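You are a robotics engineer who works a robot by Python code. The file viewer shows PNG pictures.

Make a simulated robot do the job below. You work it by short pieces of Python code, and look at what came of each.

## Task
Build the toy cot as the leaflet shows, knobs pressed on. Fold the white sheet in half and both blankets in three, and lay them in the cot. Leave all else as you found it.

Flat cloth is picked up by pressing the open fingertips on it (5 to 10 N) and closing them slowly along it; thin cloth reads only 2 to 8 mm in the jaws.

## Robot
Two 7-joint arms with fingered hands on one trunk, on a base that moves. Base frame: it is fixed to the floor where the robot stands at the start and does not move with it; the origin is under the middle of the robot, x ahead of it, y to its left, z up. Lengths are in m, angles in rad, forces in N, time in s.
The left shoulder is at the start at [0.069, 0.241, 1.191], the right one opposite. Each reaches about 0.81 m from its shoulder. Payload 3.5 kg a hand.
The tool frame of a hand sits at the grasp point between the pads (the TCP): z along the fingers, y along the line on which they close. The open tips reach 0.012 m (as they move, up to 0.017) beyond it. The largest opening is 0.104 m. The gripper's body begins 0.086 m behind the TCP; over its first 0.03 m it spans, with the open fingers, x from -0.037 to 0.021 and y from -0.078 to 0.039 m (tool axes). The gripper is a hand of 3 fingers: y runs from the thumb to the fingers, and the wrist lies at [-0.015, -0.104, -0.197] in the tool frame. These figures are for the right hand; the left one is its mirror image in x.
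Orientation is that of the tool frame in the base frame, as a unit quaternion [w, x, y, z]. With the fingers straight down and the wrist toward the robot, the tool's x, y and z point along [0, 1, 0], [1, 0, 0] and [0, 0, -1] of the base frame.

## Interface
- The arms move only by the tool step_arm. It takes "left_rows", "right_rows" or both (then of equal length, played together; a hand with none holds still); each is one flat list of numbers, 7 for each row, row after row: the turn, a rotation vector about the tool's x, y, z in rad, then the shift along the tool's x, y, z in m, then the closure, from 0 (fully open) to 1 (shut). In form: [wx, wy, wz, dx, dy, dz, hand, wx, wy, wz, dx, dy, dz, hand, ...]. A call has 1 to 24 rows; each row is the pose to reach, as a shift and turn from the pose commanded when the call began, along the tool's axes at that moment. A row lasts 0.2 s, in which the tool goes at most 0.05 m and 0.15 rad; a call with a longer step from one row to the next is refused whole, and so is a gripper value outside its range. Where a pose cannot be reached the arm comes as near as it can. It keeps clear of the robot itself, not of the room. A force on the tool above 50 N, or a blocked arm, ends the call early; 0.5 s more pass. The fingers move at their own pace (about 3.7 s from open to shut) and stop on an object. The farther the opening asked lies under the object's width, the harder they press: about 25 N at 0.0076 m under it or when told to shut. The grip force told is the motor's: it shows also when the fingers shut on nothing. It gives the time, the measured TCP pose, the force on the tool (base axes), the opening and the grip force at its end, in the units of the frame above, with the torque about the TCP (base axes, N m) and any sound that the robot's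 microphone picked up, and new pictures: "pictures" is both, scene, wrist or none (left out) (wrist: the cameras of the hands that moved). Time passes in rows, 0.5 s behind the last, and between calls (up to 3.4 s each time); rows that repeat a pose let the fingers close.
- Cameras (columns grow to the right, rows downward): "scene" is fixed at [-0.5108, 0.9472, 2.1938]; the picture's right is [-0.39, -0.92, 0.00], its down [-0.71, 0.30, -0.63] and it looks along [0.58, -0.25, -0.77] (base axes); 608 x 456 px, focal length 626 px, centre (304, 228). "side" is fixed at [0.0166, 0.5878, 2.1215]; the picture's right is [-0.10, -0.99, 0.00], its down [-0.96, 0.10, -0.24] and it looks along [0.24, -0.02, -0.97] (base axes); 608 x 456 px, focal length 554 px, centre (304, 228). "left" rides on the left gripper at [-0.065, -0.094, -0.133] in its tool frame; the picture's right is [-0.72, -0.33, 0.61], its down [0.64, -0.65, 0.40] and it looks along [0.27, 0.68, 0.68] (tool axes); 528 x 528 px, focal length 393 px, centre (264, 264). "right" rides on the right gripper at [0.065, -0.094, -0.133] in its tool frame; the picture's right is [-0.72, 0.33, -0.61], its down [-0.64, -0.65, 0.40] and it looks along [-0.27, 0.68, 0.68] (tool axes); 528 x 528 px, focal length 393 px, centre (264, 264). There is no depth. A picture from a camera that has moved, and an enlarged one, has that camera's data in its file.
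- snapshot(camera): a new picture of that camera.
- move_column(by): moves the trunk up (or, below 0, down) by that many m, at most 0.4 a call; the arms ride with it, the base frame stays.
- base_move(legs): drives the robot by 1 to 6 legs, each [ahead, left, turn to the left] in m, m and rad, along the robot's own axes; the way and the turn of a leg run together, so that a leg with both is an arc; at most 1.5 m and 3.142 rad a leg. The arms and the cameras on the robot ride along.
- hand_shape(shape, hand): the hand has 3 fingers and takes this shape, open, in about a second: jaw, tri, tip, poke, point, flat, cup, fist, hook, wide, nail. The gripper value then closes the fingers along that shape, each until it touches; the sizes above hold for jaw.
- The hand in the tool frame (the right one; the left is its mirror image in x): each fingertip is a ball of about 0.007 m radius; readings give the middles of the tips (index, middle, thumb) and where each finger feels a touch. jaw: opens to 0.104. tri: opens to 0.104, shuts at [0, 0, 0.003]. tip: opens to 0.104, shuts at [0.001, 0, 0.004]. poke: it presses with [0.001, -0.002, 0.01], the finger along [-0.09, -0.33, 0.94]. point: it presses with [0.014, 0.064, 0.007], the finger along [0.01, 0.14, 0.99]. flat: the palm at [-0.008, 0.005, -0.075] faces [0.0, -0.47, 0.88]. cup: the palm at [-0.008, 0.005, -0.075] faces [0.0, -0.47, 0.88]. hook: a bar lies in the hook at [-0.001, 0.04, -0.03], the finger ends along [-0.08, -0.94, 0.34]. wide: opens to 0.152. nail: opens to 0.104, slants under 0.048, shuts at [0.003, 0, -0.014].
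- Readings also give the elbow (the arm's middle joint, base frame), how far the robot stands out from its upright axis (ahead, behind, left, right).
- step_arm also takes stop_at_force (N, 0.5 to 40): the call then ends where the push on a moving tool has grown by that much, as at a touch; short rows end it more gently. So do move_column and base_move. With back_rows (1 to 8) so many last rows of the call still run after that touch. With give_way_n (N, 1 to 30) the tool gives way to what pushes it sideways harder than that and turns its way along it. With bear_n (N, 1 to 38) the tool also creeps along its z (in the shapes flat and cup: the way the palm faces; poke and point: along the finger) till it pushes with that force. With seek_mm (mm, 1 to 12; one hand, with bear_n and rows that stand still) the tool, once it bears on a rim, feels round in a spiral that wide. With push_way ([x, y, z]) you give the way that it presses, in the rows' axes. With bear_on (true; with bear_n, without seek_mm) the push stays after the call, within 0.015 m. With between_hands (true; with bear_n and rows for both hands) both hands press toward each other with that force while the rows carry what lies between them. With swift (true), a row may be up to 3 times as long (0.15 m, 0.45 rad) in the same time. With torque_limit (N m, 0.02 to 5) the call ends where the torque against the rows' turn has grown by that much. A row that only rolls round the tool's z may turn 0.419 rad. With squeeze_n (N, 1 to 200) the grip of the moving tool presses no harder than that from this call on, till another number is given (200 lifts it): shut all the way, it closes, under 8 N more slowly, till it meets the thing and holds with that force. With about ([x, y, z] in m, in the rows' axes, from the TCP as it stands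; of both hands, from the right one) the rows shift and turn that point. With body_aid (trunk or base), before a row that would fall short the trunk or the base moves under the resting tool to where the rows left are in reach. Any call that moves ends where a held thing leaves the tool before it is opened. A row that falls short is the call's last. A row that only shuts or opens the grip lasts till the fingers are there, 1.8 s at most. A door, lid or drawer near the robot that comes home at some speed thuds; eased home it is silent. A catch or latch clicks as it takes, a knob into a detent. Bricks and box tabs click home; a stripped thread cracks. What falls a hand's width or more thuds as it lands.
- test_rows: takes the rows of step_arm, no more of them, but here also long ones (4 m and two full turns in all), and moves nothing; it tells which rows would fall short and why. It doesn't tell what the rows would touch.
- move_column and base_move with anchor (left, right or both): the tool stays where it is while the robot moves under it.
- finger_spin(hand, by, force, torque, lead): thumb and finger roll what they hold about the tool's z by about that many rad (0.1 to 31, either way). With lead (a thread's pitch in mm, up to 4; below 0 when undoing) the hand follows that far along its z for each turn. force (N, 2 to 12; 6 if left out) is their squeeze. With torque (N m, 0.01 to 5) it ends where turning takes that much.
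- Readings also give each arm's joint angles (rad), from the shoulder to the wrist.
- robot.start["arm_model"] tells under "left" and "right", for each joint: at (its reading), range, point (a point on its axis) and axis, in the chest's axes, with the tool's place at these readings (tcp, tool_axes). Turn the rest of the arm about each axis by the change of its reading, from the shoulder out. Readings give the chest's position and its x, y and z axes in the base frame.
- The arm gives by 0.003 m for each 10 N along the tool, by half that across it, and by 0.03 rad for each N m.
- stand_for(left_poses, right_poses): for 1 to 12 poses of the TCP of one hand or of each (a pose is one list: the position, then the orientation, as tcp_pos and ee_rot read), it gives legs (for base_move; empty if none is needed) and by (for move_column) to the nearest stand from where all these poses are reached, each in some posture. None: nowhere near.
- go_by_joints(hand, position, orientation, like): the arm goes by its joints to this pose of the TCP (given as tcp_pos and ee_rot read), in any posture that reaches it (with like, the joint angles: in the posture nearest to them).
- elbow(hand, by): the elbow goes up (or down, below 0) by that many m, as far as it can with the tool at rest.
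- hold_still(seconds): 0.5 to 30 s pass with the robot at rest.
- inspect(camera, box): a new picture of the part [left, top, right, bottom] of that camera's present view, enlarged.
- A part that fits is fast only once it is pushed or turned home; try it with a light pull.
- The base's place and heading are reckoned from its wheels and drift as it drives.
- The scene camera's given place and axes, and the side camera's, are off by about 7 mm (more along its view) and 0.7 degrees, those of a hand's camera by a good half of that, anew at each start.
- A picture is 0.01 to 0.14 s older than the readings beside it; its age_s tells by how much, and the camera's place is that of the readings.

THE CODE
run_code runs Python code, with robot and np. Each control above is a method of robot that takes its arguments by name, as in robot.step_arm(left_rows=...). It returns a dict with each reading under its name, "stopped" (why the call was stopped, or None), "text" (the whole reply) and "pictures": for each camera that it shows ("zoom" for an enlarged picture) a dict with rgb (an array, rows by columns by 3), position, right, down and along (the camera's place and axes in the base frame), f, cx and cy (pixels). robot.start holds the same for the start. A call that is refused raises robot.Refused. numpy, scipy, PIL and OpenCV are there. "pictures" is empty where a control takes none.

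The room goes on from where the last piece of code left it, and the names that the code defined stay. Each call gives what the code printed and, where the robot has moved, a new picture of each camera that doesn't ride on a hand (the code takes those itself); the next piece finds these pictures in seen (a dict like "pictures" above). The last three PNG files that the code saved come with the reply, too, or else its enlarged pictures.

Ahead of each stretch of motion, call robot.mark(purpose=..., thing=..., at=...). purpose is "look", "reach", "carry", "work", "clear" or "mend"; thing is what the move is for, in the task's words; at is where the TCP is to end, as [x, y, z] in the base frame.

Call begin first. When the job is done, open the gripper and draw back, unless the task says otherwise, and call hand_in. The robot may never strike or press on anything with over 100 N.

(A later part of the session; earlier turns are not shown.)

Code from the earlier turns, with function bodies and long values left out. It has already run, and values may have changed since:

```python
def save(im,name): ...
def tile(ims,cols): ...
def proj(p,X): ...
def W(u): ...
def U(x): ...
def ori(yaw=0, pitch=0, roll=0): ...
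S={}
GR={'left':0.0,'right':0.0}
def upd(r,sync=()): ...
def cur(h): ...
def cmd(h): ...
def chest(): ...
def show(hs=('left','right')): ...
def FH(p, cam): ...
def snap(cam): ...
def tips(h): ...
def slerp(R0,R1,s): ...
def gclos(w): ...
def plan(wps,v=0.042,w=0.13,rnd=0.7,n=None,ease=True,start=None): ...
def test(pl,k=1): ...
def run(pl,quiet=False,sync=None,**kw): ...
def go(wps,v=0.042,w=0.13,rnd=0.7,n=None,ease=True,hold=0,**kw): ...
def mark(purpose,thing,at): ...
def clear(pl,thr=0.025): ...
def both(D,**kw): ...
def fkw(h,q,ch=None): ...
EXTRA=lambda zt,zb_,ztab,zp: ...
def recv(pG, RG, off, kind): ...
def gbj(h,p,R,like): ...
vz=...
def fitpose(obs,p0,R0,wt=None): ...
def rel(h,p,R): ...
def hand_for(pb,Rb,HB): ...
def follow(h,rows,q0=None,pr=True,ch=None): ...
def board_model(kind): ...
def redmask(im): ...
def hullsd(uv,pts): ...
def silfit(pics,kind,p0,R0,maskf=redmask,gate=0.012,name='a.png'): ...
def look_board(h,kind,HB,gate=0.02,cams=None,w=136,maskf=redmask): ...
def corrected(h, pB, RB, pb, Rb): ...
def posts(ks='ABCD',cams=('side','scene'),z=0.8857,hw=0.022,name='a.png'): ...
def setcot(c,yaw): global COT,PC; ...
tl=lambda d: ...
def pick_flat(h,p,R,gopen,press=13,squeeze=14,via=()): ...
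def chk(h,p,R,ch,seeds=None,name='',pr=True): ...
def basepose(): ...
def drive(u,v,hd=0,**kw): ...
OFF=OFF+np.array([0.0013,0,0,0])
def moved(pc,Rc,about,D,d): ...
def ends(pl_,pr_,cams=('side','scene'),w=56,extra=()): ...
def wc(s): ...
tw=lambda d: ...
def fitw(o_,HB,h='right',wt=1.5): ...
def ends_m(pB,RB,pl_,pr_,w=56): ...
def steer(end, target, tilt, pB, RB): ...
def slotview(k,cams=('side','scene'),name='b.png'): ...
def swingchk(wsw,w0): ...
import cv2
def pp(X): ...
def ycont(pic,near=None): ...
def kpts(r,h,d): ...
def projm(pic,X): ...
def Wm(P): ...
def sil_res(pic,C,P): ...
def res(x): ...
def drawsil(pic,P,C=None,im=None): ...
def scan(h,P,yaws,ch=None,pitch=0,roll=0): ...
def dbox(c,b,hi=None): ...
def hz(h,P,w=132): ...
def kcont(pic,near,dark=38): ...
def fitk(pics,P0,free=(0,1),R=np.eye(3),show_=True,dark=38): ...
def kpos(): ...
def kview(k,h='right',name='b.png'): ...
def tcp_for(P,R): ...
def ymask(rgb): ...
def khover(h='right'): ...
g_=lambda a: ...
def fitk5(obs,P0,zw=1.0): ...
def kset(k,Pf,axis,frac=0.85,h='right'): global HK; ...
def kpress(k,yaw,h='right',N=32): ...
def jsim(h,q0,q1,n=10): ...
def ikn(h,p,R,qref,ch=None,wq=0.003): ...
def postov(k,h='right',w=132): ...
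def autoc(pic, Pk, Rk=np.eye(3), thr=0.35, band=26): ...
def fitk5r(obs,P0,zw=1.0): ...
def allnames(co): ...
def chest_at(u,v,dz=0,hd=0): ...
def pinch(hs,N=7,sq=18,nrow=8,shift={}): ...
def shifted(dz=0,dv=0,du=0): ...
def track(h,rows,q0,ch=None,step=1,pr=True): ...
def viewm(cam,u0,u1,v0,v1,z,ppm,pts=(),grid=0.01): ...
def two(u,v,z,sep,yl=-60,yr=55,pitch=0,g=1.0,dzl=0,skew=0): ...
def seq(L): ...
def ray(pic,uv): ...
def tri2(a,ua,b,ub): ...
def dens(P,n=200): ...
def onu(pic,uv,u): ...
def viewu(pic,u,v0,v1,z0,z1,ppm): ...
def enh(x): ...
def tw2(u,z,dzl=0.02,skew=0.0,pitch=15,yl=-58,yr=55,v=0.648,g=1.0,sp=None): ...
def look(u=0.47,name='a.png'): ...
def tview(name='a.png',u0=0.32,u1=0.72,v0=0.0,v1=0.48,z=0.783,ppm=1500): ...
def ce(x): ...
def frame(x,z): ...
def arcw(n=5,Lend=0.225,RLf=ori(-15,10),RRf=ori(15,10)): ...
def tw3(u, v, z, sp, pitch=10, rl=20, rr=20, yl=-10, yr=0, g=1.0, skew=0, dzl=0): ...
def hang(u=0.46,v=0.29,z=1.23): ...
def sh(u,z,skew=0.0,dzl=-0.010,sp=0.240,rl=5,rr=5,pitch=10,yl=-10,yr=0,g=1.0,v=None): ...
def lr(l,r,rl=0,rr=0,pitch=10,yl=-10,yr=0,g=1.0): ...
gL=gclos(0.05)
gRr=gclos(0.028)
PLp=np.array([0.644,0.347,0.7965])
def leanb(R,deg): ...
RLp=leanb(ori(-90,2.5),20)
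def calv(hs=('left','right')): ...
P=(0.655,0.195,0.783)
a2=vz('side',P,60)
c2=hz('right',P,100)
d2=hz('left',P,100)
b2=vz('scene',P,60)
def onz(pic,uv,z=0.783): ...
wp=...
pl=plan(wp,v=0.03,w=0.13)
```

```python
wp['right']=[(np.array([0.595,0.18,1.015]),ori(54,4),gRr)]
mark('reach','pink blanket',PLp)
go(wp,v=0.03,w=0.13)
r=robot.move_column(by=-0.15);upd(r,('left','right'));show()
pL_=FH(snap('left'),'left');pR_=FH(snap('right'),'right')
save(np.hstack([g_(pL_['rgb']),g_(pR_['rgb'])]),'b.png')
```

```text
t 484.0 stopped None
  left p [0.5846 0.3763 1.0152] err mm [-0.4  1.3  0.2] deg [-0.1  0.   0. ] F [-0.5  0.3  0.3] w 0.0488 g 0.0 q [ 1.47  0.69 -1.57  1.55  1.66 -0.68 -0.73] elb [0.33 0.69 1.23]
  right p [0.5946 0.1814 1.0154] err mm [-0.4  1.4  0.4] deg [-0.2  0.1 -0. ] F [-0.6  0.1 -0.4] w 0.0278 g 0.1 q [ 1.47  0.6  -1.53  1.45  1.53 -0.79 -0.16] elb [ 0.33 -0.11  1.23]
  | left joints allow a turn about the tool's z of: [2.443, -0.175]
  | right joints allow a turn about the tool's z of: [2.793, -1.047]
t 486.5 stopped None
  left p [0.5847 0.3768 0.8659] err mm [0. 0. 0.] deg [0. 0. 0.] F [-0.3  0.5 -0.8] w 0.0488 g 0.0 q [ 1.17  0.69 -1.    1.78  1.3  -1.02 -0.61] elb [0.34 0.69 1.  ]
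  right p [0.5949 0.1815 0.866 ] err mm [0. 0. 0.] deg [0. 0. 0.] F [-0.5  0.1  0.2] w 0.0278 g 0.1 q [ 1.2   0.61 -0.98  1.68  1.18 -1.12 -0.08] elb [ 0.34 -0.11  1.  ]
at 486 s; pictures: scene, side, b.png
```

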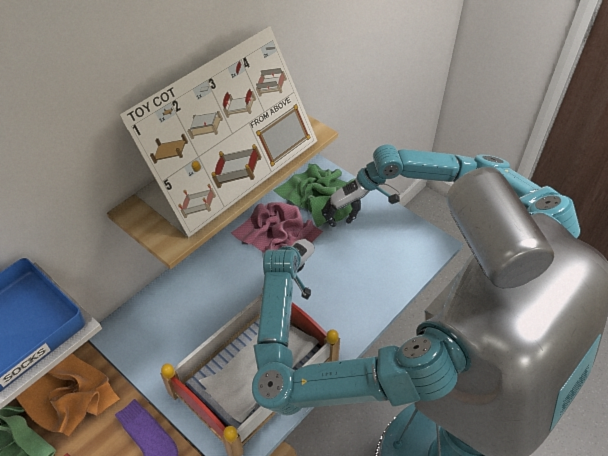

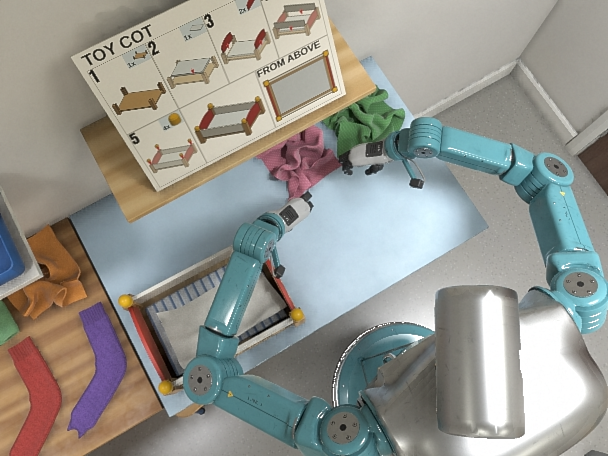

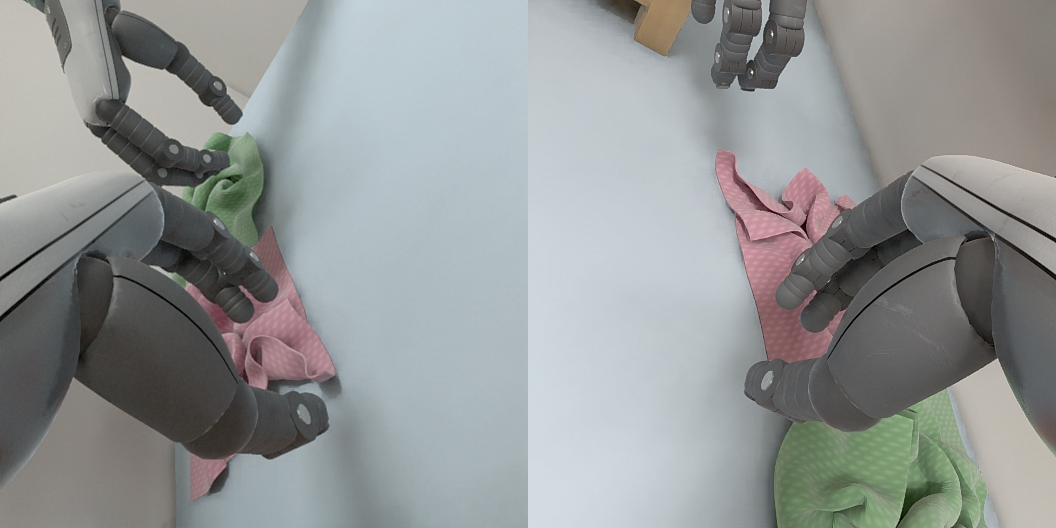

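```python
P=(0.65,0.335,0.795)
c2=hz('right',P,130); d2=hz('left',P,130); a2=vz('side',P,60)
def ov(pic,pts,col=(0,255,0),r=0.007):
    im=g_(pic['rgb']).copy()
    for t in pts:
        q=proj(pic,W(np.array(t)));d=(W(np.array(t))-pic['position'])@pic['along'];cv2.circle(im,(int(q[0]),int(q[1])),max(2,int(r*pic['f']/d)),col,1)
    return im
tl=np.array(S['left_fingertips']);print(tl)
tp=PLp+tl@RLp.T;print(tp)
save(tile([ov(c2,tp),ov(d2,tp),ov(a2,tp)],2),'a.png');print(chest())
```

```text
[[-0.0063  0.0319  0.0039]
 [ 0.011   0.0321  0.0043]
 [ 0.0005 -0.0335  0.003 ]]
[[0.6389 0.315  0.792 ]
 [0.6553 0.3147 0.7975]
 [0.646  0.3803 0.7925]]
(array([0.0986, 0.2833, 1.1271]), array([[ 0.9799,  0.0143,  0.1993],
       [-0.014 ,  0.9999, -0.0029],
       [-0.1994,  0.    ,  0.9799]]))
at 486 s; pictures: a.png
```

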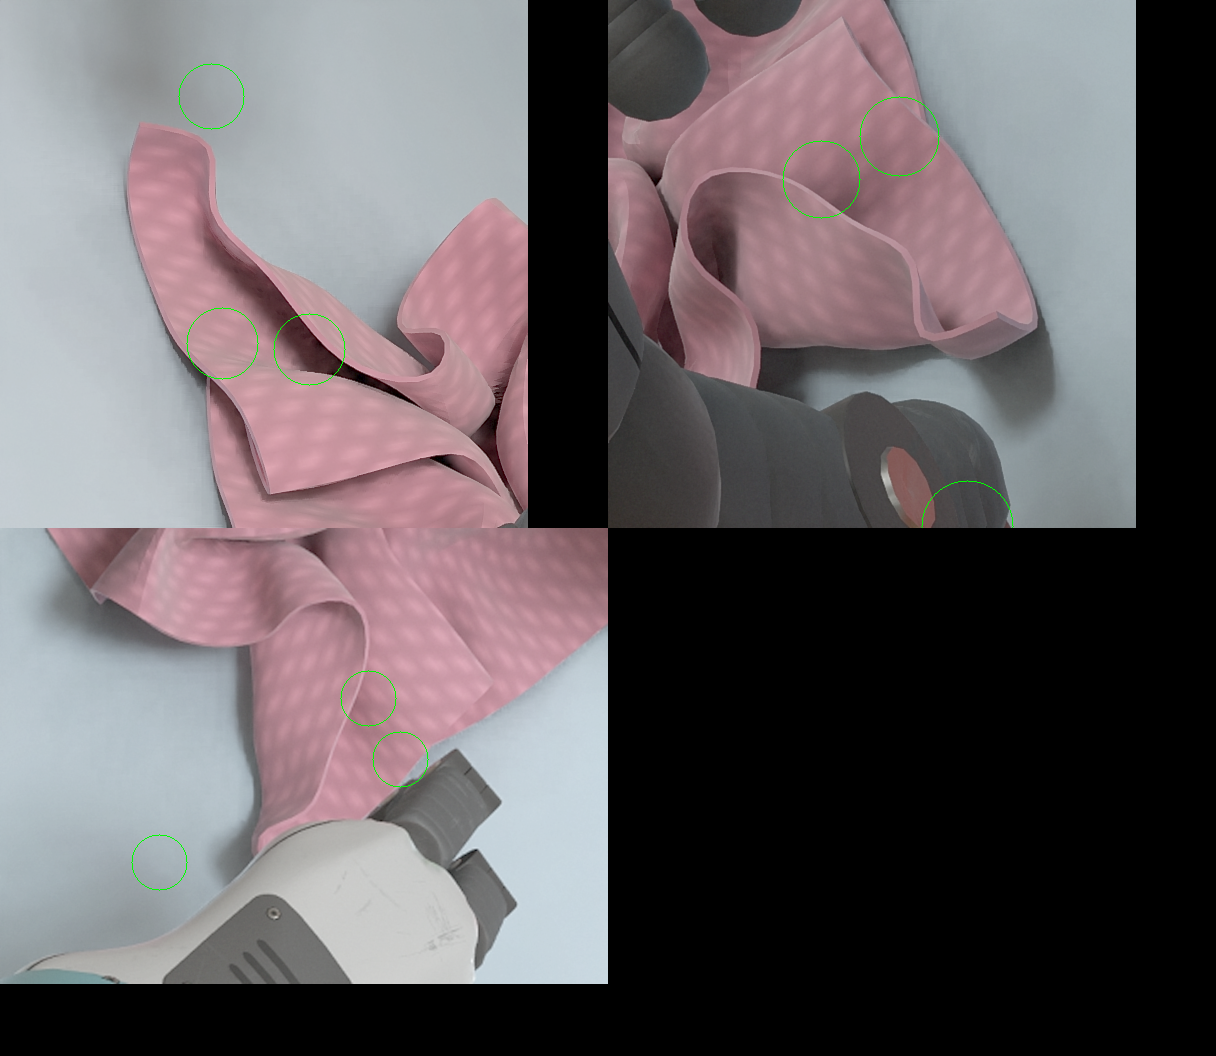

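```python
PLp=np.array([0.641,0.347,0.797]);RRp=ori(64,2.5)
yv=RRp[:,1];PRp=np.array([0.659,0.198,0.0])+0.0225*np.array([yv[0],yv[1],0]);PRp[2]=0.797;print(PRp)
wp={'left':[(PLp-0.04*RLp[:,2],RLp,gL),(PLp-0.012*RLp[:,2],RLp,gL),(PLp,RLp,gL)],
    'right':[(PRp+[-0.008,-0.004,0.04],RRp,gRr),(PRp+[0,0,0.012],RRp,gRr),(PRp,RRp,gRr)]}
pl=plan(wp,v=0.018,w=0.1);print(len(pl['left']));test(pl);clear(pl,0.03)
```

```text
[0.6689 0.2182 0.797 ]
9
test: every row is in reach
left fingertips at the last pose, as now bent (base frame): [[0.44, 0.552, 0.792], [0.454, 0.559, 0.797], [0.419, 0.614, 0.792]]
right fingertips at the last pose, as now bent (base frame): [[0.503, 0.499, 0.793], [0.52, 0.499, 0.793], [0.508, 0.456, 0.792]]
rows 9 close: {('left', 'redR'): (0.002, 'cam', 8), ('left', 'A'): (0.0151, 'wrist', 8), ('left', 'table'): (0.0054, 'tip', 8), ('right', 'table'): (0.0061, 'tip', 8)}
at 486 s; pictures: scene, side
```

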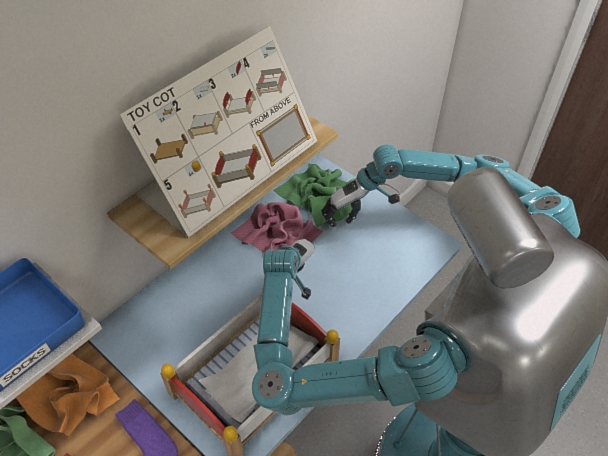

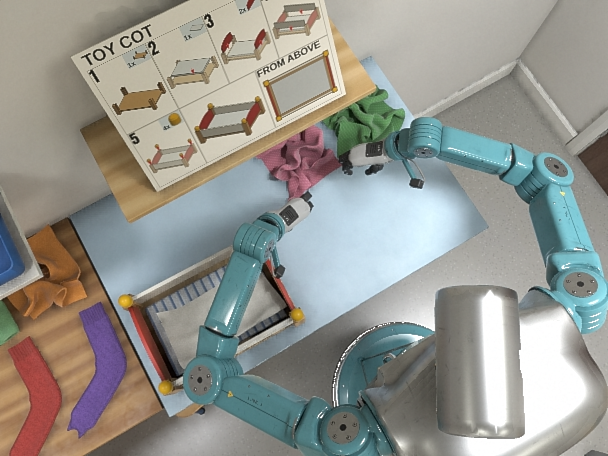

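```python
for yw,pt,ln in [(-80,0,15),(-75,0,14),(-80,-2,12),(-72,1,12)]:
    R_=leanb(ori(yw,pt),ln);print(yw,pt,ln,(PLp+tl@R_.T).round(4).tolist())
    wp['left']=[(PLp-0.04*R_[:,2],R_,gL),(PLp-0.012*R_[:,2],R_,gL),(PLp,R_,gL)]
    pl=plan(wp,v=0.018,w=0.1);clear(pl,0.04)
    track('left',[(PLp,R_,1)],S['left_joint angles'],chest())
```

```text
-80 0 15 [[0.6414, 0.3145, 0.7931], [0.658, 0.3173, 0.7971], [0.6366, 0.3801, 0.7927]]
rows 9 close: {('left', 'A'): (0.0197, 'wrist', 8), ('left', 'table'): (0.0056, 'tip', 8), ('left', 'redR'): (0.0226, 'cam', 8), ('right', 'shelf'): (0.0312, 'wrist', 5), ('right', 'table'): (0.0061, 'tip', 8), 'hands': (0.034, 'fing', 'fing', 8)}
0 [0.641 0.347 0.797] e 0.0001 [ 1.19  0.44 -1.07  1.34  1.28 -0.96 -0.8 ] elb [0.37 0.63 0.98] m 0.85 2
-75 0 14 [[0.6441, 0.3146, 0.7937], [0.6604, 0.3188, 0.7974], [0.6338, 0.3795, 0.7921]]
rows 9 close: {('left', 'A'): (0.0186, 'wrist', 8), ('left', 'table'): (0.0051, 'tip', 8), ('left', 'redR'): (0.0302, 'cam', 8), ('right', 'shelf'): (0.0312, 'wrist', 5), ('right', 'table'): (0.0061, 'tip', 8), 'hands': (0.0345, 'fing', 'fing', 8)}
0 [0.641 0.347 0.797] e 0.0001 [ 1.18  0.45 -1.07  1.37  1.23 -0.94 -0.68] elb [0.37 0.63 0.98] m 0.86 2
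-80 -2 12 [[0.6414, 0.3146, 0.792], [0.6581, 0.3175, 0.7951], [0.6362, 0.3802, 0.7941]]
rows 9 close: {('left', 'A'): (0.0274, 'wrist', 8), ('left', 'table'): (0.0049, 'tip', 8), ('left', 'redR'): (0.0303, 'cam', 8), ('right', 'shelf'): (0.0312, 'wrist', 5), ('right', 'table'): (0.0061, 'tip', 8), 'hands': (0.0307, 'fing', 'fing', 8)}
0 [0.641 0.347 0.797] e 0.0001 [ 1.23  0.41 -1.08  1.28  1.3  -1.03 -0.79] elb [0.38 0.62 0.99] m 0.81 2
-72 1 12 [[0.6455, 0.3147, 0.7945], [0.6617, 0.3198, 0.7976], [0.6321, 0.379, 0.7914]]
rows 9 close: {('left', 'A'): (0.017, 'wrist', 8), ('left', 'table'): (0.0044, 'tip', 8), ('left', 'redR'): (0.033, 'cam', 8), ('right', 'shelf'): (0.0312, 'wrist', 5), ('right', 'table'): (0.0061, 'tip', 8), 'hands': (0.0358, 'fing', 'fing', 8)}
0 [0.641 0.347 0.797] e 0.0001 [ 1.17  0.45 -1.06  1.37  1.23 -0.93 -0.63] elb [0.36 0.63 0.98] m 0.86 2
at 486 s; pictures: none, as the robot has not moved
```

```python
RLp=leanb(ori(-84,-1),13);PLp=np.array([0.639,0.346,0.7975])
wp['left']=[(PLp-0.04*RLp[:,2]+[-0.008,0,0],RLp,gL),(PLp-0.012*RLp[:,2]+[-0.004,0,0],RLp,gL),(PLp,RLp,gL)]
pl=plan(wp,v=0.016,w=0.1);clear(pl,0.025)
mark('reach','pink blanket',PLp)
run(pl,stop_at_force=6) if False else run(pl)
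d2=hz('left',(0.645,0.345,0.795),220);c2=hz('right',(0.667,0.215,0.79),220)
a2=vz('side',(0.655,0.28,0.79),120);b2=vz('scene',(0.655,0.28,0.79),120)
save(tile([g_(d2['rgb']),g_(c2['rgb']),g_(a2['rgb']),g_(b2['rgb'])],2),'a.png')
print(tips('left'),tips('right'))
```

```text
rows 10 close: {('left', 'table'): (0.0054, 'tip', 9), ('left', 'A'): (0.024, 'cam', 9), ('left', 'redR'): (0.0231, 'cam', 9), ('right', 'table'): (0.0061, 'tip', 9)}
t 488.9 stopped None
  left p [0.6387 0.3454 0.7966] err mm [-0.3 -0.6 -0.9] deg [-0.2 -0.1  0.1] F [-0.4 -0.4 -0.4] w 0.0488 g 0.1 q [ 1.22  0.41 -1.07  1.28  1.34 -1.03 -0.88] elb [0.37 0.62 0.98]
  right p [0.668  0.2185 0.7966] err mm [-0.8  0.3 -0.4] deg [-0.1 -0.  -0. ] F [-0.5 -0.6  0.3] w 0.0278 g 0.0 q [ 1.27  0.26 -1.    0.98  1.34 -1.05 -0.66] elb [ 0.38 -0.02  0.99]
  | left joints allow a turn about the tool's z of: [0.873, -3.316]
  | right joints allow a turn about the tool's z of: [2.269, -0.349]
[[0.637  0.313  0.7918]
 [0.6538 0.3147 0.7953]
 [0.6363 0.3788 0.7935]] [[0.6713 0.2402 0.7936]
 [0.687  0.2317 0.7935]
 [0.6586 0.1991 0.7928]]
at 489 s; pictures: scene, side, a.png
```

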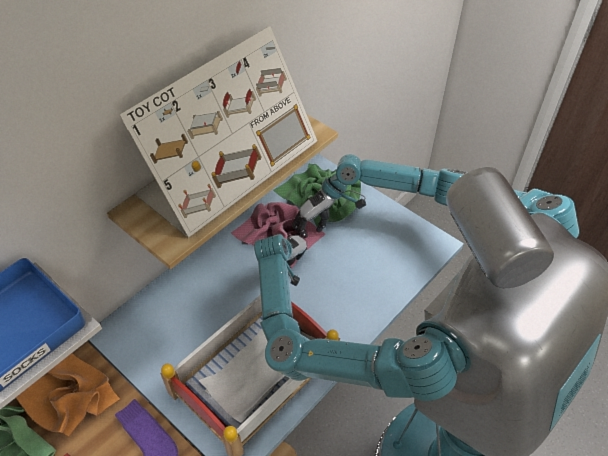

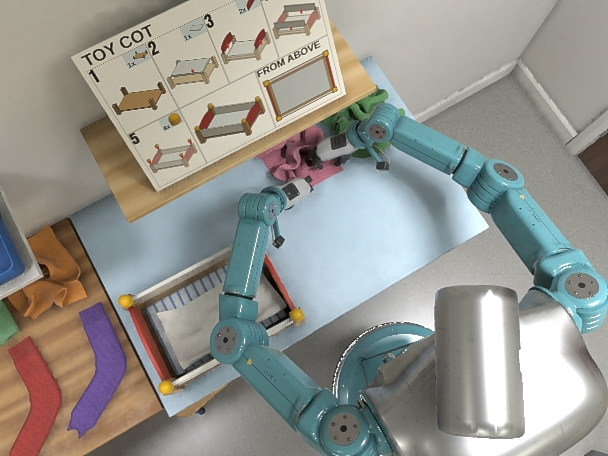

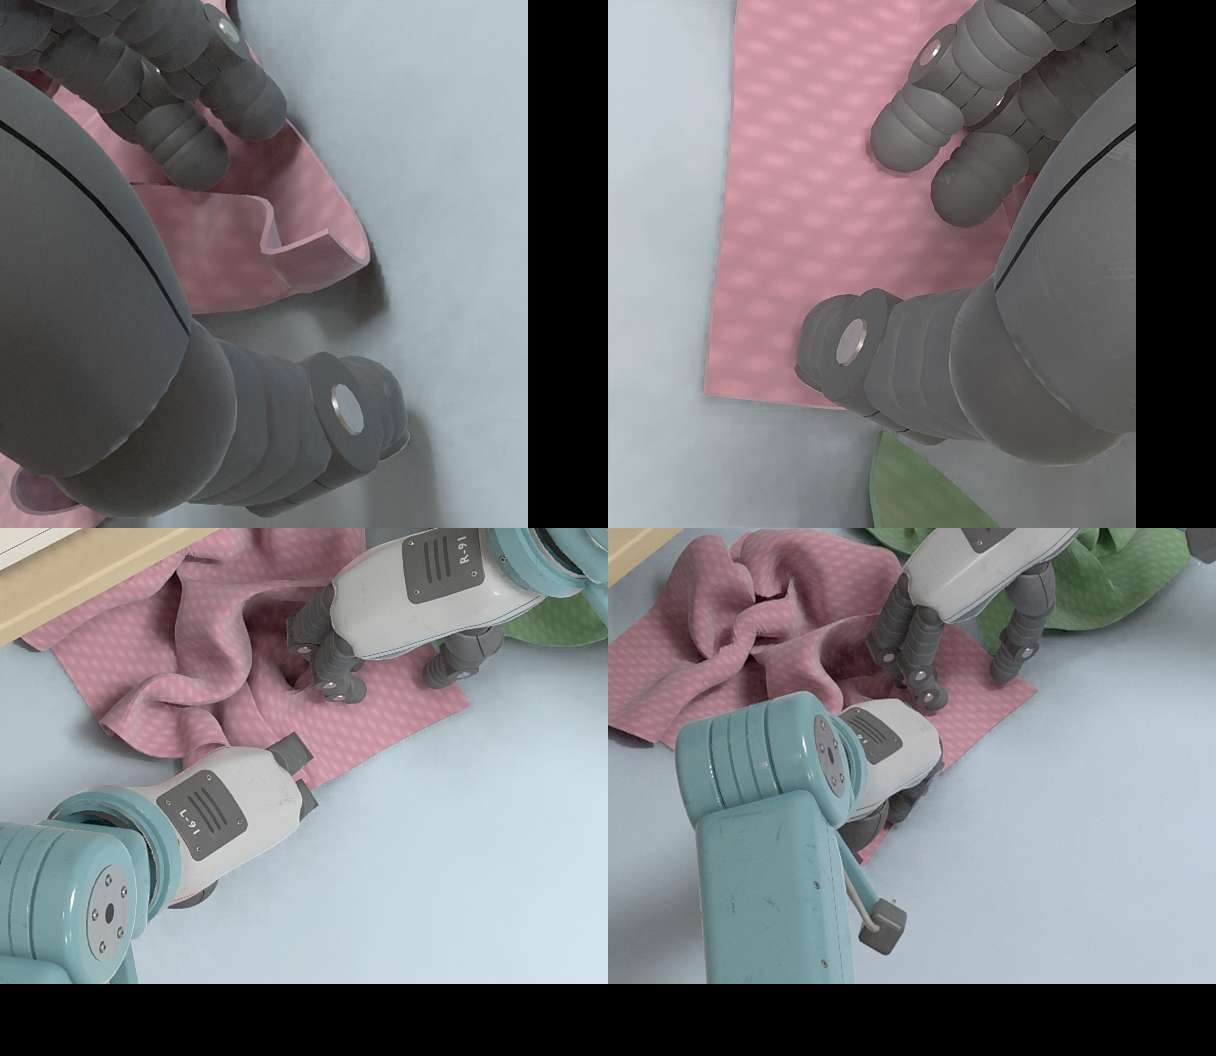

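```python
p,R=cmd('left')[:2];g0=GR['left']
p=p+np.array([0.002,0.002,0.0005])
rows=[(p,R,g0+(1-g0)*(i+1)/9) for i in range(9)]+[(p,R,1.0)]*3
run({'left':rows},squeeze_n=25)
d2=hz('left',(0.645,0.345,0.795),200);c2=hz('right',(0.645,0.345,0.795),150)
a2=vz('side',(0.655,0.28,0.79),120);b2=vz('scene',(0.655,0.28,0.79),120)
save(tile([g_(d2['rgb']),g_(c2['rgb']),g_(a2['rgb']),g_(b2['rgb'])],2),'a.png')
print(tips('left'))
```

```text
t 492.4 stopped None
  left p [0.6406 0.3476 0.7974] err mm [-0.4 -0.4 -0.6] deg [-0.2 -0.1  0.1] F [-0.7  0.6 -0.5] w 0.0023 g 24.0 q [ 1.23  0.41 -1.07  1.27  1.35 -1.03 -0.89] elb [0.37 0.62 0.99]
  | left_mean force: [-0.53, -0.64, -0.33]
  | right_mean force: [-0.17, -0.35, 0.38]
  | left joints allow a turn about the tool's z of: [0.873, -3.316]
[[0.6395 0.3434 0.7948]
 [0.6544 0.3385 0.7974]
 [0.6468 0.345  0.802 ]]
at 493 s; pictures: scene, side, a.png
```

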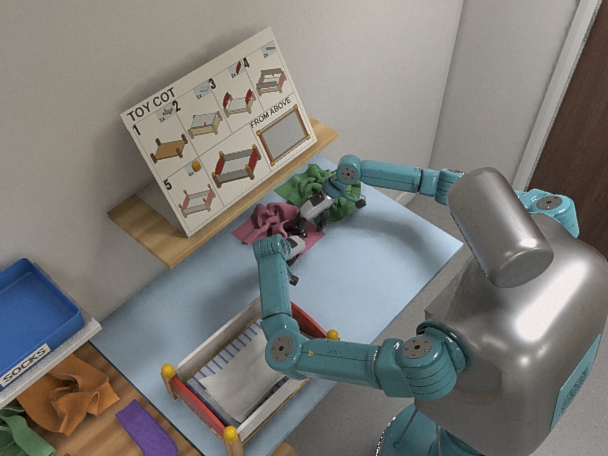

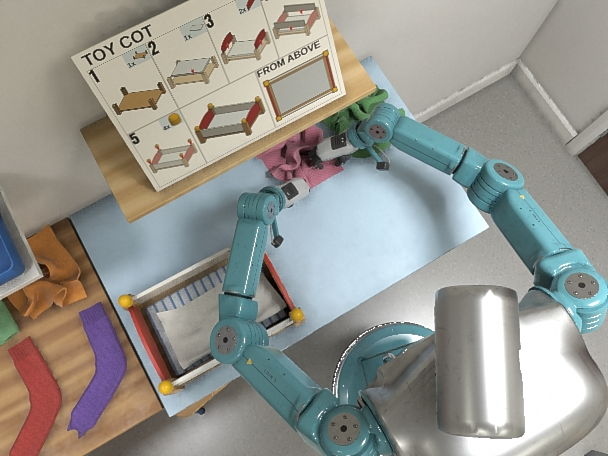

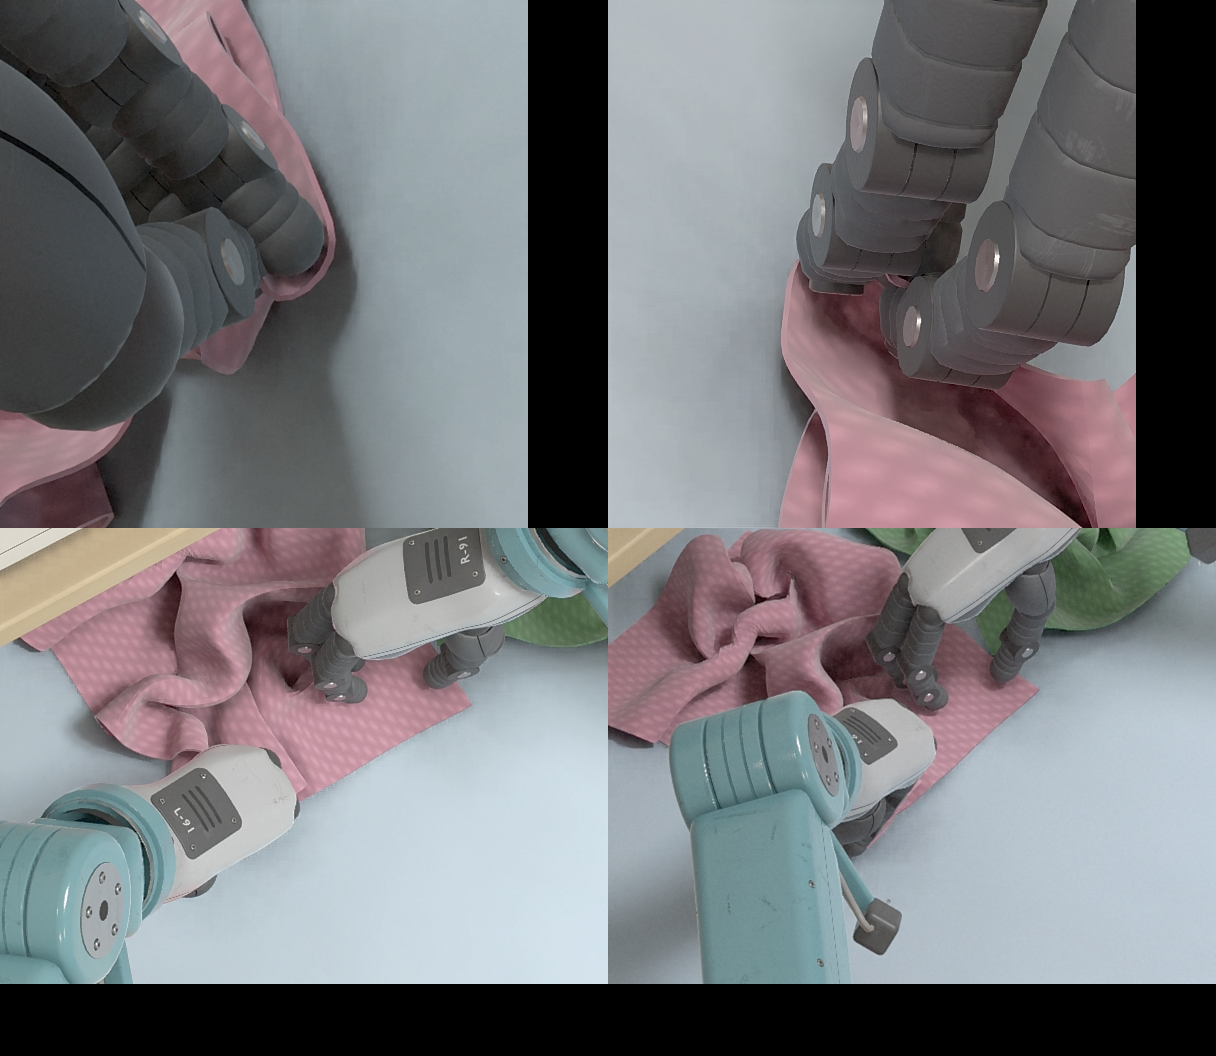

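```python
pinch(['right'],N=7,sq=25)
d2=hz('left',(0.645,0.345,0.795),200);c2=hz('right',(0.667,0.215,0.79),200)
a2=vz('side',(0.655,0.28,0.79),120);b2=vz('scene',(0.655,0.28,0.79),120)
save(tile([g_(d2['rgb']),g_(c2['rgb']),g_(a2['rgb']),g_(b2['rgb'])],2),'a.png')
print(cmd('right')[0],cur('right')[0])
```

```text
t 493.8 stopped None
  right p [0.6687 0.2186 0.7933] err mm [0. 0. 0.] deg [0. 0. 0.] F [-1.2 -1.2  6.9] w 0.0284 g 0.0 q [ 1.27  0.25 -1.    0.97  1.34 -1.04 -0.68] elb [ 0.38 -0.01  0.99]
  | left_mean force: [-0.18, -0.04, -0.34]
  | right_mean force: [-0.21, -0.94, 3.81]
  | right joints allow a turn about the tool's z of: [2.269, -0.349]
t 496.9 stopped None
  right p [0.6699 0.2195 0.7903] err mm [0. 0. 0.] deg [0. 0. 0.] F [ 1.  -0.1  8.8] w 0.0041 g 24.7 q [ 1.26  0.25 -1.    0.96  1.34 -1.03 -0.69] elb [ 0.38 -0.01  0.99]
  | left_mean force: [-0.21, -0.02, -0.4]
  | right_mean force: [-0.67, -0.02, 6.14]
  | right joints allow a turn about the tool's z of: [2.269, -0.349]
[[0.6681 0.2284 0.7885]
 [0.6823 0.2186 0.7896]
 [0.6715 0.2199 0.7916]]
[0.6699 0.2195 0.7903] [0.6699 0.2195 0.7903]
at 497 s; pictures: scene, side, a.png
```

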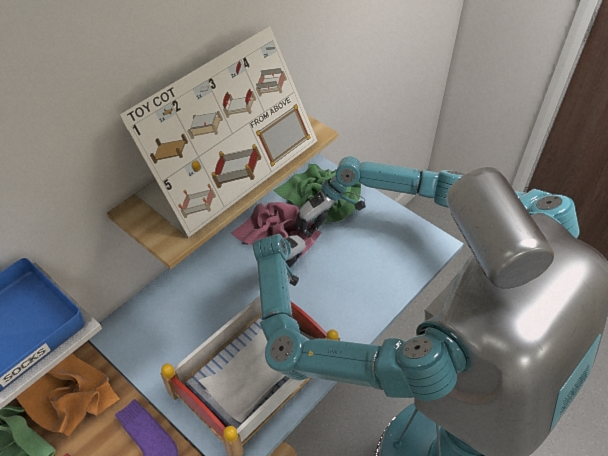

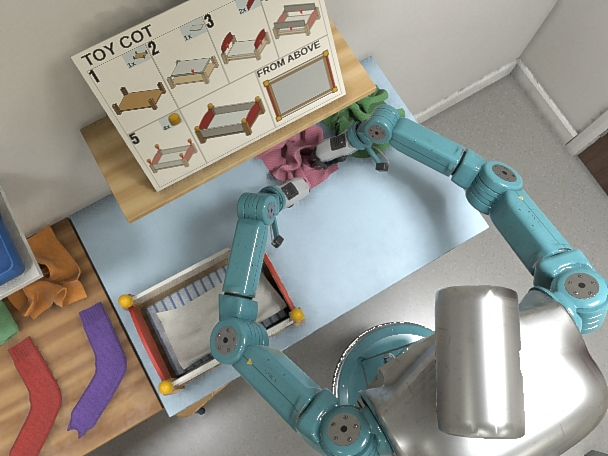

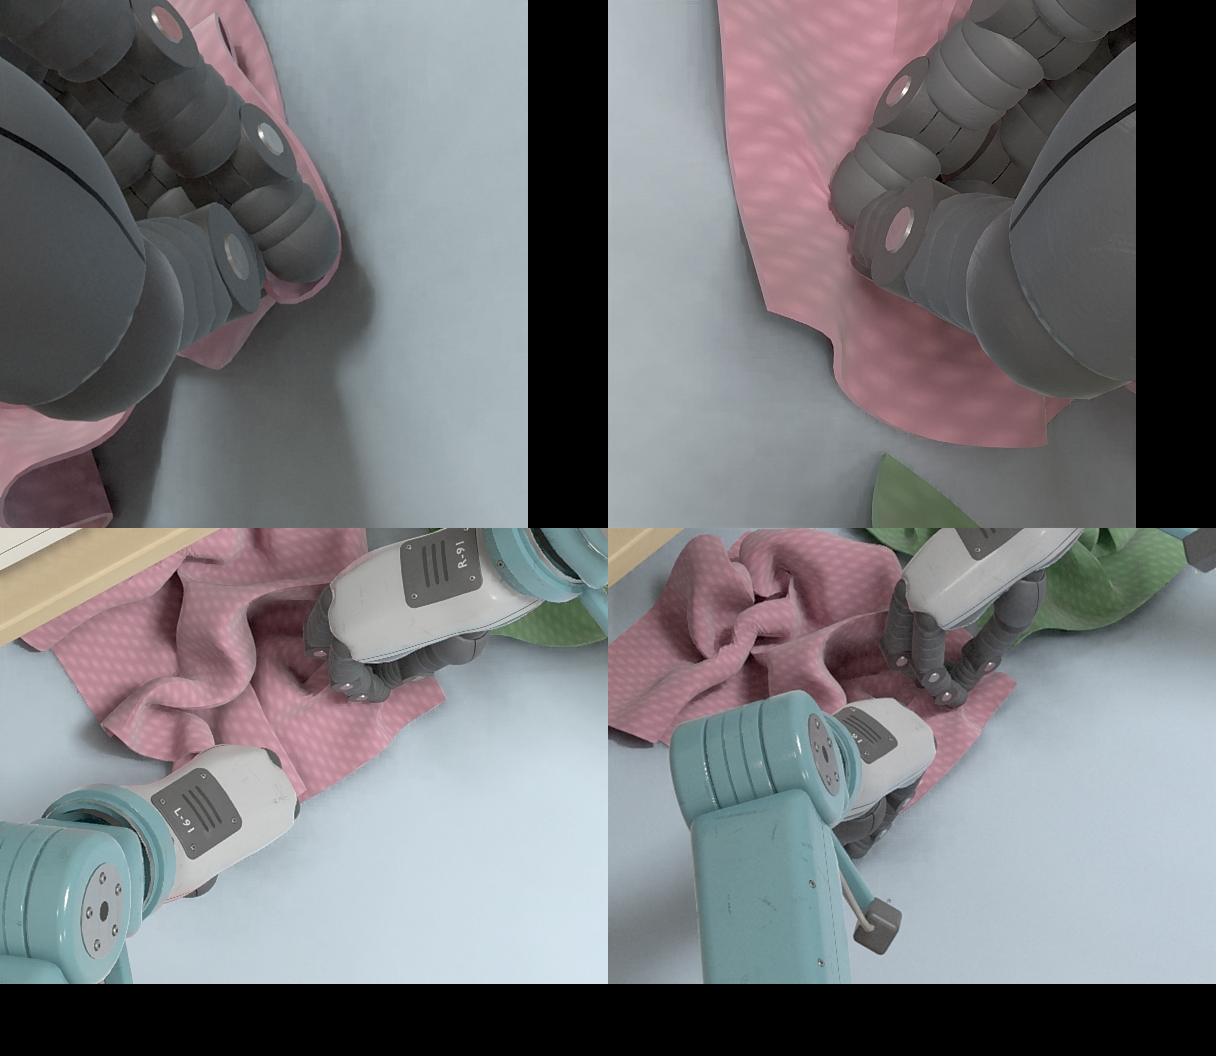

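```python
pL,RL=cmd('left')[:2];pR,RR=cmd('right')[:2]
wp={'left':[(pL+[-0.002,0,0.02],RL,1.0),(pL+[-0.012,0.0,0.05],RL,1.0)],'right':[(pR+[0,0,0.03],RR,1.0),(pR+[-0.015,-0.003,0.06],RR,1.0)]}
mark('carry','pink blanket',pL+[-0.012,0,0.05])
go(wp,v=0.012)
d2=hz('left',cur('left')[0],260);c2=hz('right',cur('right')[0],260)
a2=vz('side',(0.655,0.28,0.81),120);b2=vz('scene',(0.655,0.28,0.81),120)
save(tile([g_(d2['rgb']),g_(c2['rgb']),g_(a2['rgb']),g_(b2['rgb'])],2),'a.png')
```

```text
t 498.8 stopped stopped in row 7 (right hand): the held thing left the tool; the commanded pose is now the measured one
  left p [0.6292 0.3479 0.8458] err mm [0. 0. 0.] deg [0. 0. 0.] F [-0.3  0.3 -0.6] w 0.0011 g 24.7 q [ 1.28  0.46 -1.04  1.41  1.34 -1.12 -0.78] elb [0.38 0.63 1.  ]
  right p [0.655  0.2157 0.8447] err mm [0. 0. 0.] deg [0. 0. 0.] F [ 0.1 -0.3 -0.7] w 0.0 g 7.3 q [ 1.3   0.33 -0.98  1.17  1.32 -1.14 -0.52] elb [ 0.38 -0.04  1.  ]
  | left joints allow a turn about the tool's z of: [1.222, -2.967]
  | right joints allow a turn about the tool's z of: [2.443, -0.524]
  | stopped in row 7 (right hand): the held thing left the tool; the commanded pose is now the measured one
at 499 s; pictures: scene, side, a.png
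```

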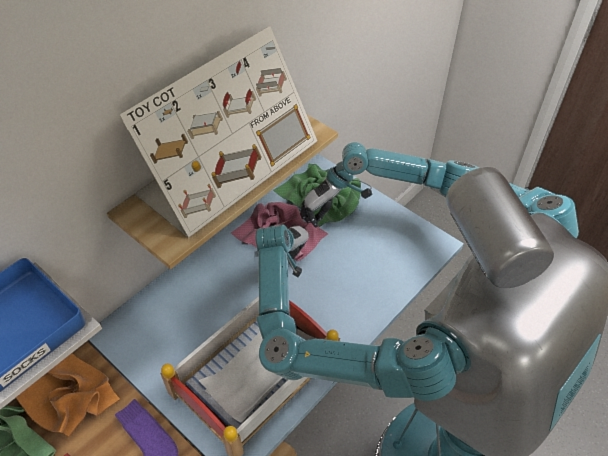

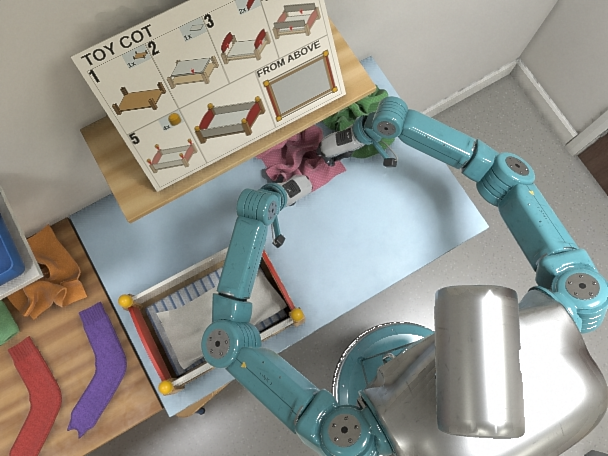

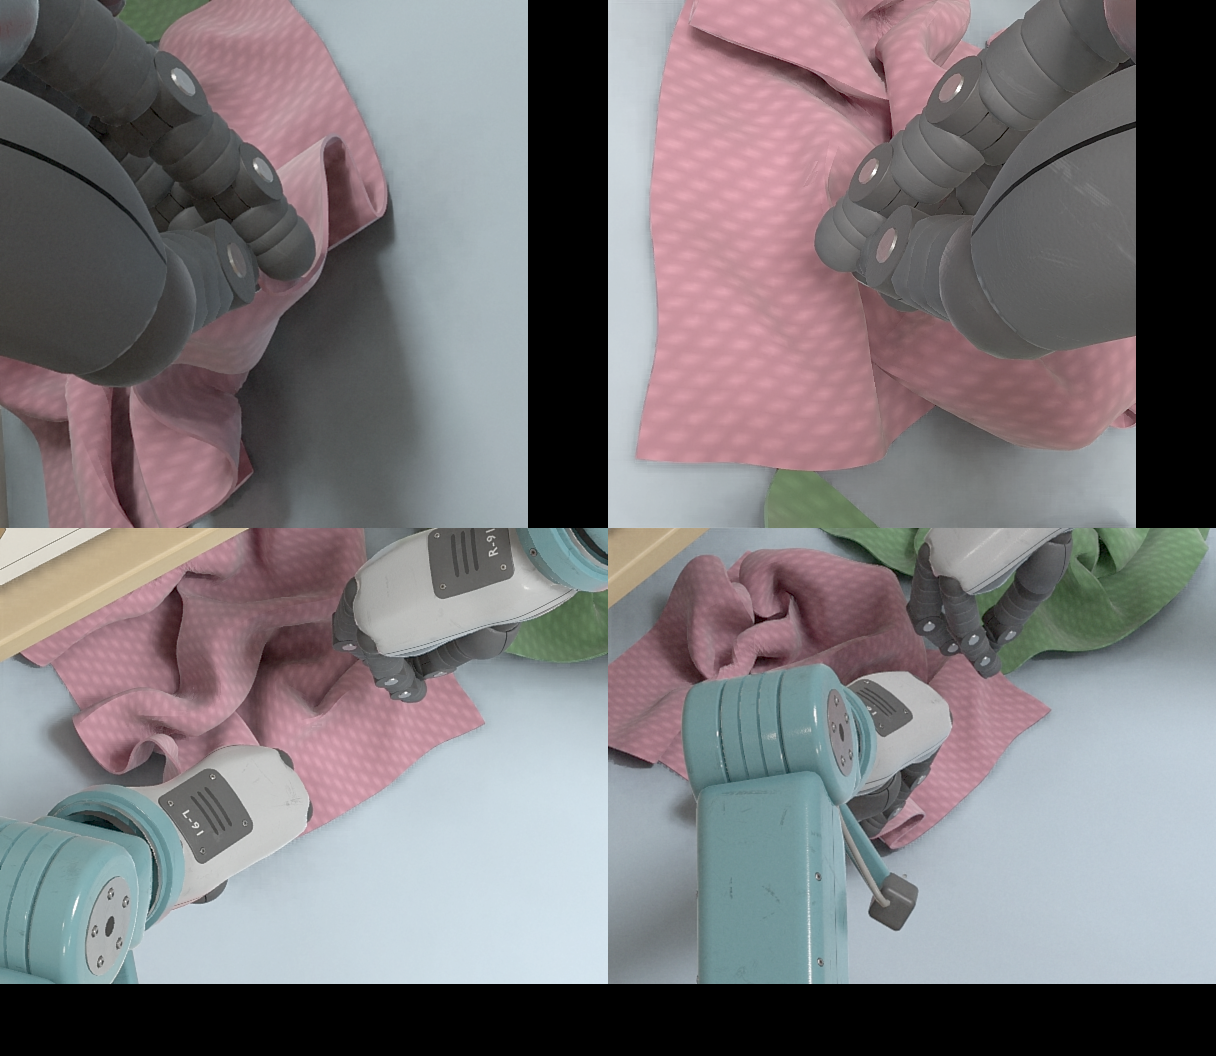

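```python
print(np.array(S['left_fingertips']),S.get('left_touch'),S['left_width'])
P=cur('left')[0]
c2=hz('right',P+[0,0,-0.02],150);b2=vz('scene',P+[0,0,-0.02],50);d2=hz('left',P,130);a2=vz('side',P+[0,0,-0.02],60)
save(tile([g_(d2['rgb']),g_(c2['rgb']),g_(a2['rgb']),g_(b2['rgb'])],2),'a.png')
```

```text
[[-0.0047 -0.0005  0.001 ]
 [ 0.0106  0.0118  0.0042]
 [ 0.006   0.0038 -0.0022]] [[-0.0052, 0.0027, 0.0041], [0.009, -0.0017, 0.0018], [0.0005, -0.0084, 0.003]] 0.0011
at 499 s; pictures: a.png
```

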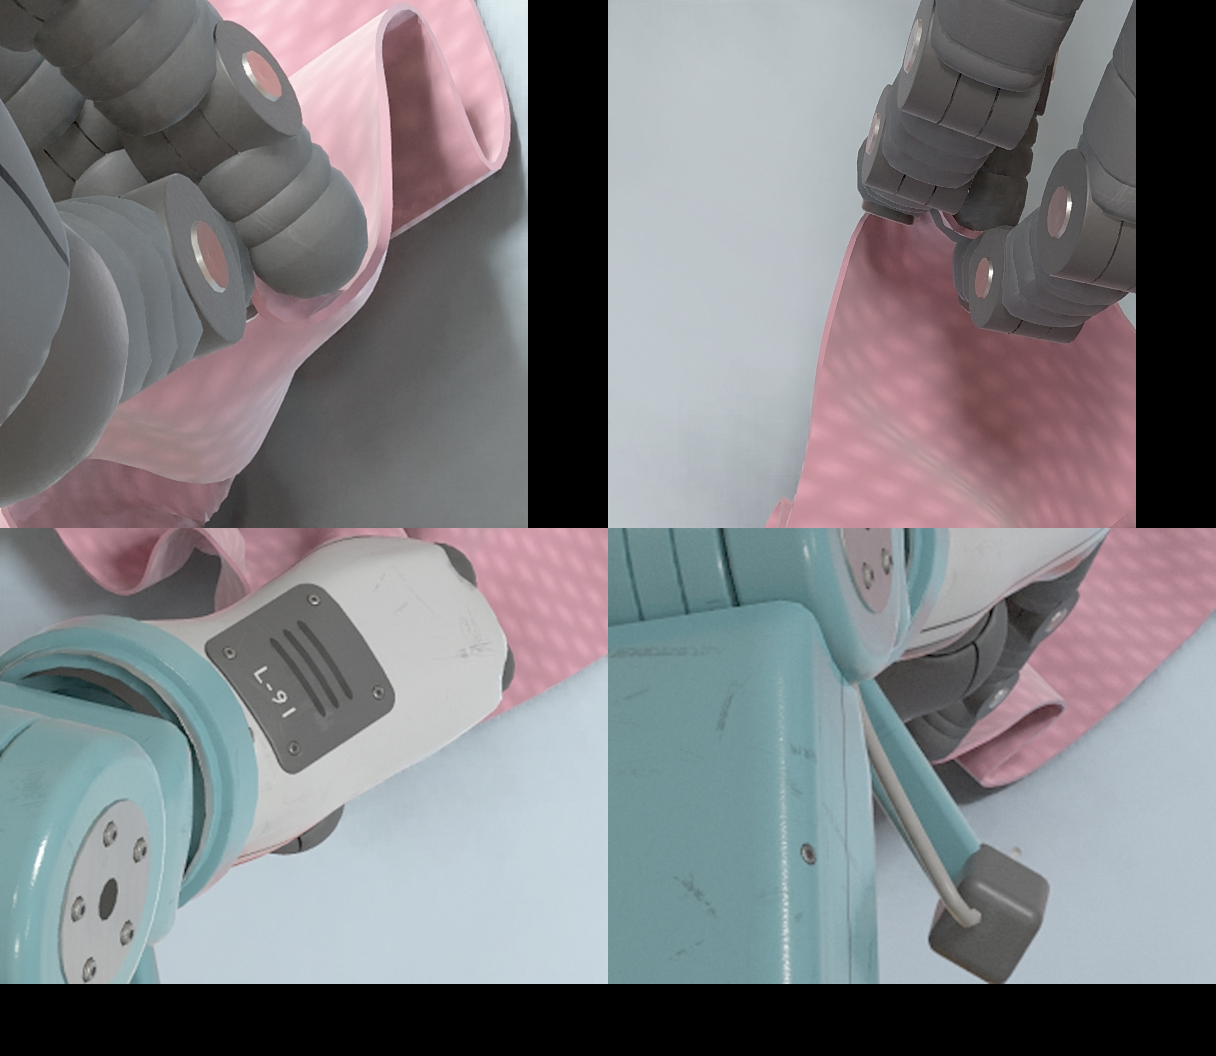

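```python
RnR=frame(x=[0,0.3,0.95],z=[0.1,0.93,-0.33]);print(RnR)
g35=gclos(0.036)
pL,RL=cmd('left')[:2];pR,RR=cmd('right')[:2]
RLh=ori(-80,8)
wp={'left':[(np.array([0.61,0.347,0.885]),RL,1.0),(np.array([0.565,0.342,0.94]),slerp(RL,RLh,0.5),1.0),(np.array([0.50,0.335,0.99]),RLh,1.0)],
    'right':[(np.array([0.62,0.185,0.875]),slerp(RR,RnR,0.2),0.9),(np.array([0.55,0.125,0.875]),slerp(RR,RnR,0.6),0.75),(np.array([0.47,0.08,0.86]),RnR,g35)]}
pl=plan(wp,v=0.02,w=0.13);print(len(pl['left']));test(pl);clear(pl,0.04)
for h in pl: track(h,pl[h],S[h+'_joint angles'],chest(),step=4)
```

```text
[[ 0.0035  0.9949  0.1008]
 [ 0.3341 -0.0962  0.9376]
 [ 0.9425  0.0304 -0.3327]]
15
test: every row is in reach
left fingertips at the last pose, as now bent (base frame): [[0.303, 0.513, 0.989], [0.323, 0.511, 0.986], [0.314, 0.515, 0.992]]
right fingertips at the last pose, as now bent (base frame): [[0.385, 0.275, 0.864], [0.391, 0.271, 0.848], [0.391, 0.27, 0.858]]
rows 15 close: {('right', 'shelf'): (0.0251, 'wrist', 0)}
0 [0.627 0.348 0.85 ] e 0.0 [ 1.28  0.46 -1.04  1.43  1.34 -1.12 -0.76] elb [0.38 0.63 1.  ] m 0.87 2
4 [0.599 0.346 0.899] e 0.0 [ 1.32  0.52 -1.01  1.59  1.37 -1.21 -0.61] elb [0.38 0.65 1.02] m 0.8 6
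8 [0.563 0.342 0.94 ] e 0.0 [ 1.35  0.56 -0.96  1.72  1.46 -1.27 -0.46] elb [0.37 0.66 1.03] m 0.74 6
12 [0.515 0.337 0.978] e 0.0 [ 1.36  0.62 -0.9   1.88  1.54 -1.31 -0.28] elb [0.37 0.68 1.04] m 0.63 4
14 [0.5   0.335 0.99 ] e 0.0 [ 1.37  0.63 -0.88  1.93  1.57 -1.32 -0.22] elb [0.37 0.68 1.04] m 0.58 4
0 [0.651 0.212 0.848] e 0.0 [ 1.29  0.36 -0.97  1.2   1.33 -1.14 -0.49] elb [ 0.38 -0.04  1.  ] m 0.76 2
4 [0.602 0.17  0.875] e 0.0 [ 1.07  0.63 -0.79  1.55  1.46 -1.04 -0.14] elb [ 0.32 -0.12  0.97] m 0.97 6
8 [0.549 0.125 0.874] e 0.0 [ 0.69  0.88 -0.58  1.81  1.64 -0.76  0.11] elb [ 0.23 -0.18  0.95] m 0.71 4
12 [0.489 0.091 0.864] e 0.0 [ 0.14  1.04 -0.31  2.02  1.89 -0.39  0.2 ] elb [ 0.13 -0.21  0.96] m 0.5 4
14 [0.47 0.08 0.86] e 0.0 [-0.07  1.01 -0.17  2.07  1.98 -0.33  0.18] elb [ 0.09 -0.21  0.96] m 0.44 4
at 499 s; pictures: scene, side
```

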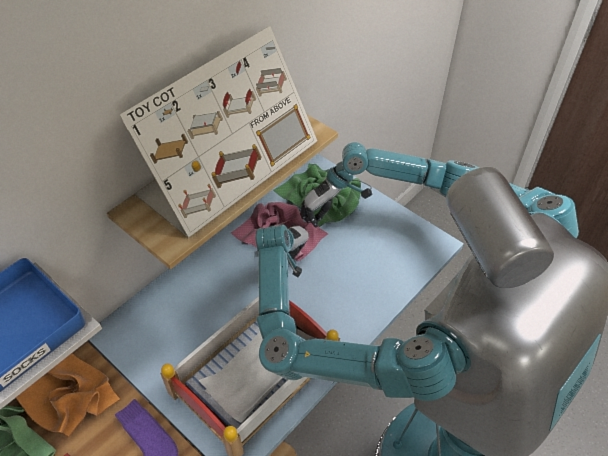

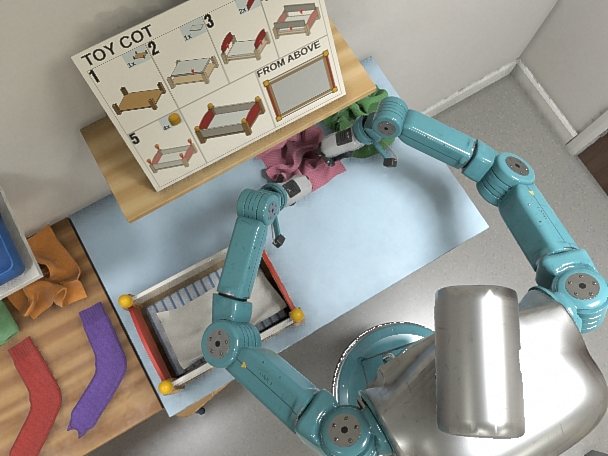

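```python
mark('carry','pink blanket',(0.50,0.335,1.19))
run(pl)
a2=vz('side',(0.6,0.28,0.85),240);b2=vz('scene',(0.6,0.28,0.85),240)
pR_=FH(snap('right'),'right')
save(tile([g_(a2['rgb']),g_(b2['rgb']),g_(pR_['rgb'])],2),'a.png')
```

```text
t 502.4 stopped None
  left p [0.4994 0.3349 0.9897] err mm [-0.6 -0.1 -0.3] deg [ 0.2  0.3 -0.3] F [ 0.2 -0.2 -0.9] w 0.0011 g 24.7 q [ 1.36  0.62 -0.87  1.93  1.56 -1.34 -0.22] elb [0.37 0.68 1.04]
  right p [0.4696 0.0791 0.8592] err mm [-0.4 -0.9 -0.8] deg [-0.1  0.1 -0.1] F [-0.8 -0.2 -0.2] w 0.0362 g 0.1 q [-0.07  1.03 -0.18  2.07  2.   -0.31  0.16] elb [ 0.09 -0.21  0.96]
  | left joints allow a turn about the tool's z of: [2.793, -3.665]
  | right joints allow a turn about the tool's z of: [0.175, -3.142]
at 503 s; pictures: scene, side, a.png
```

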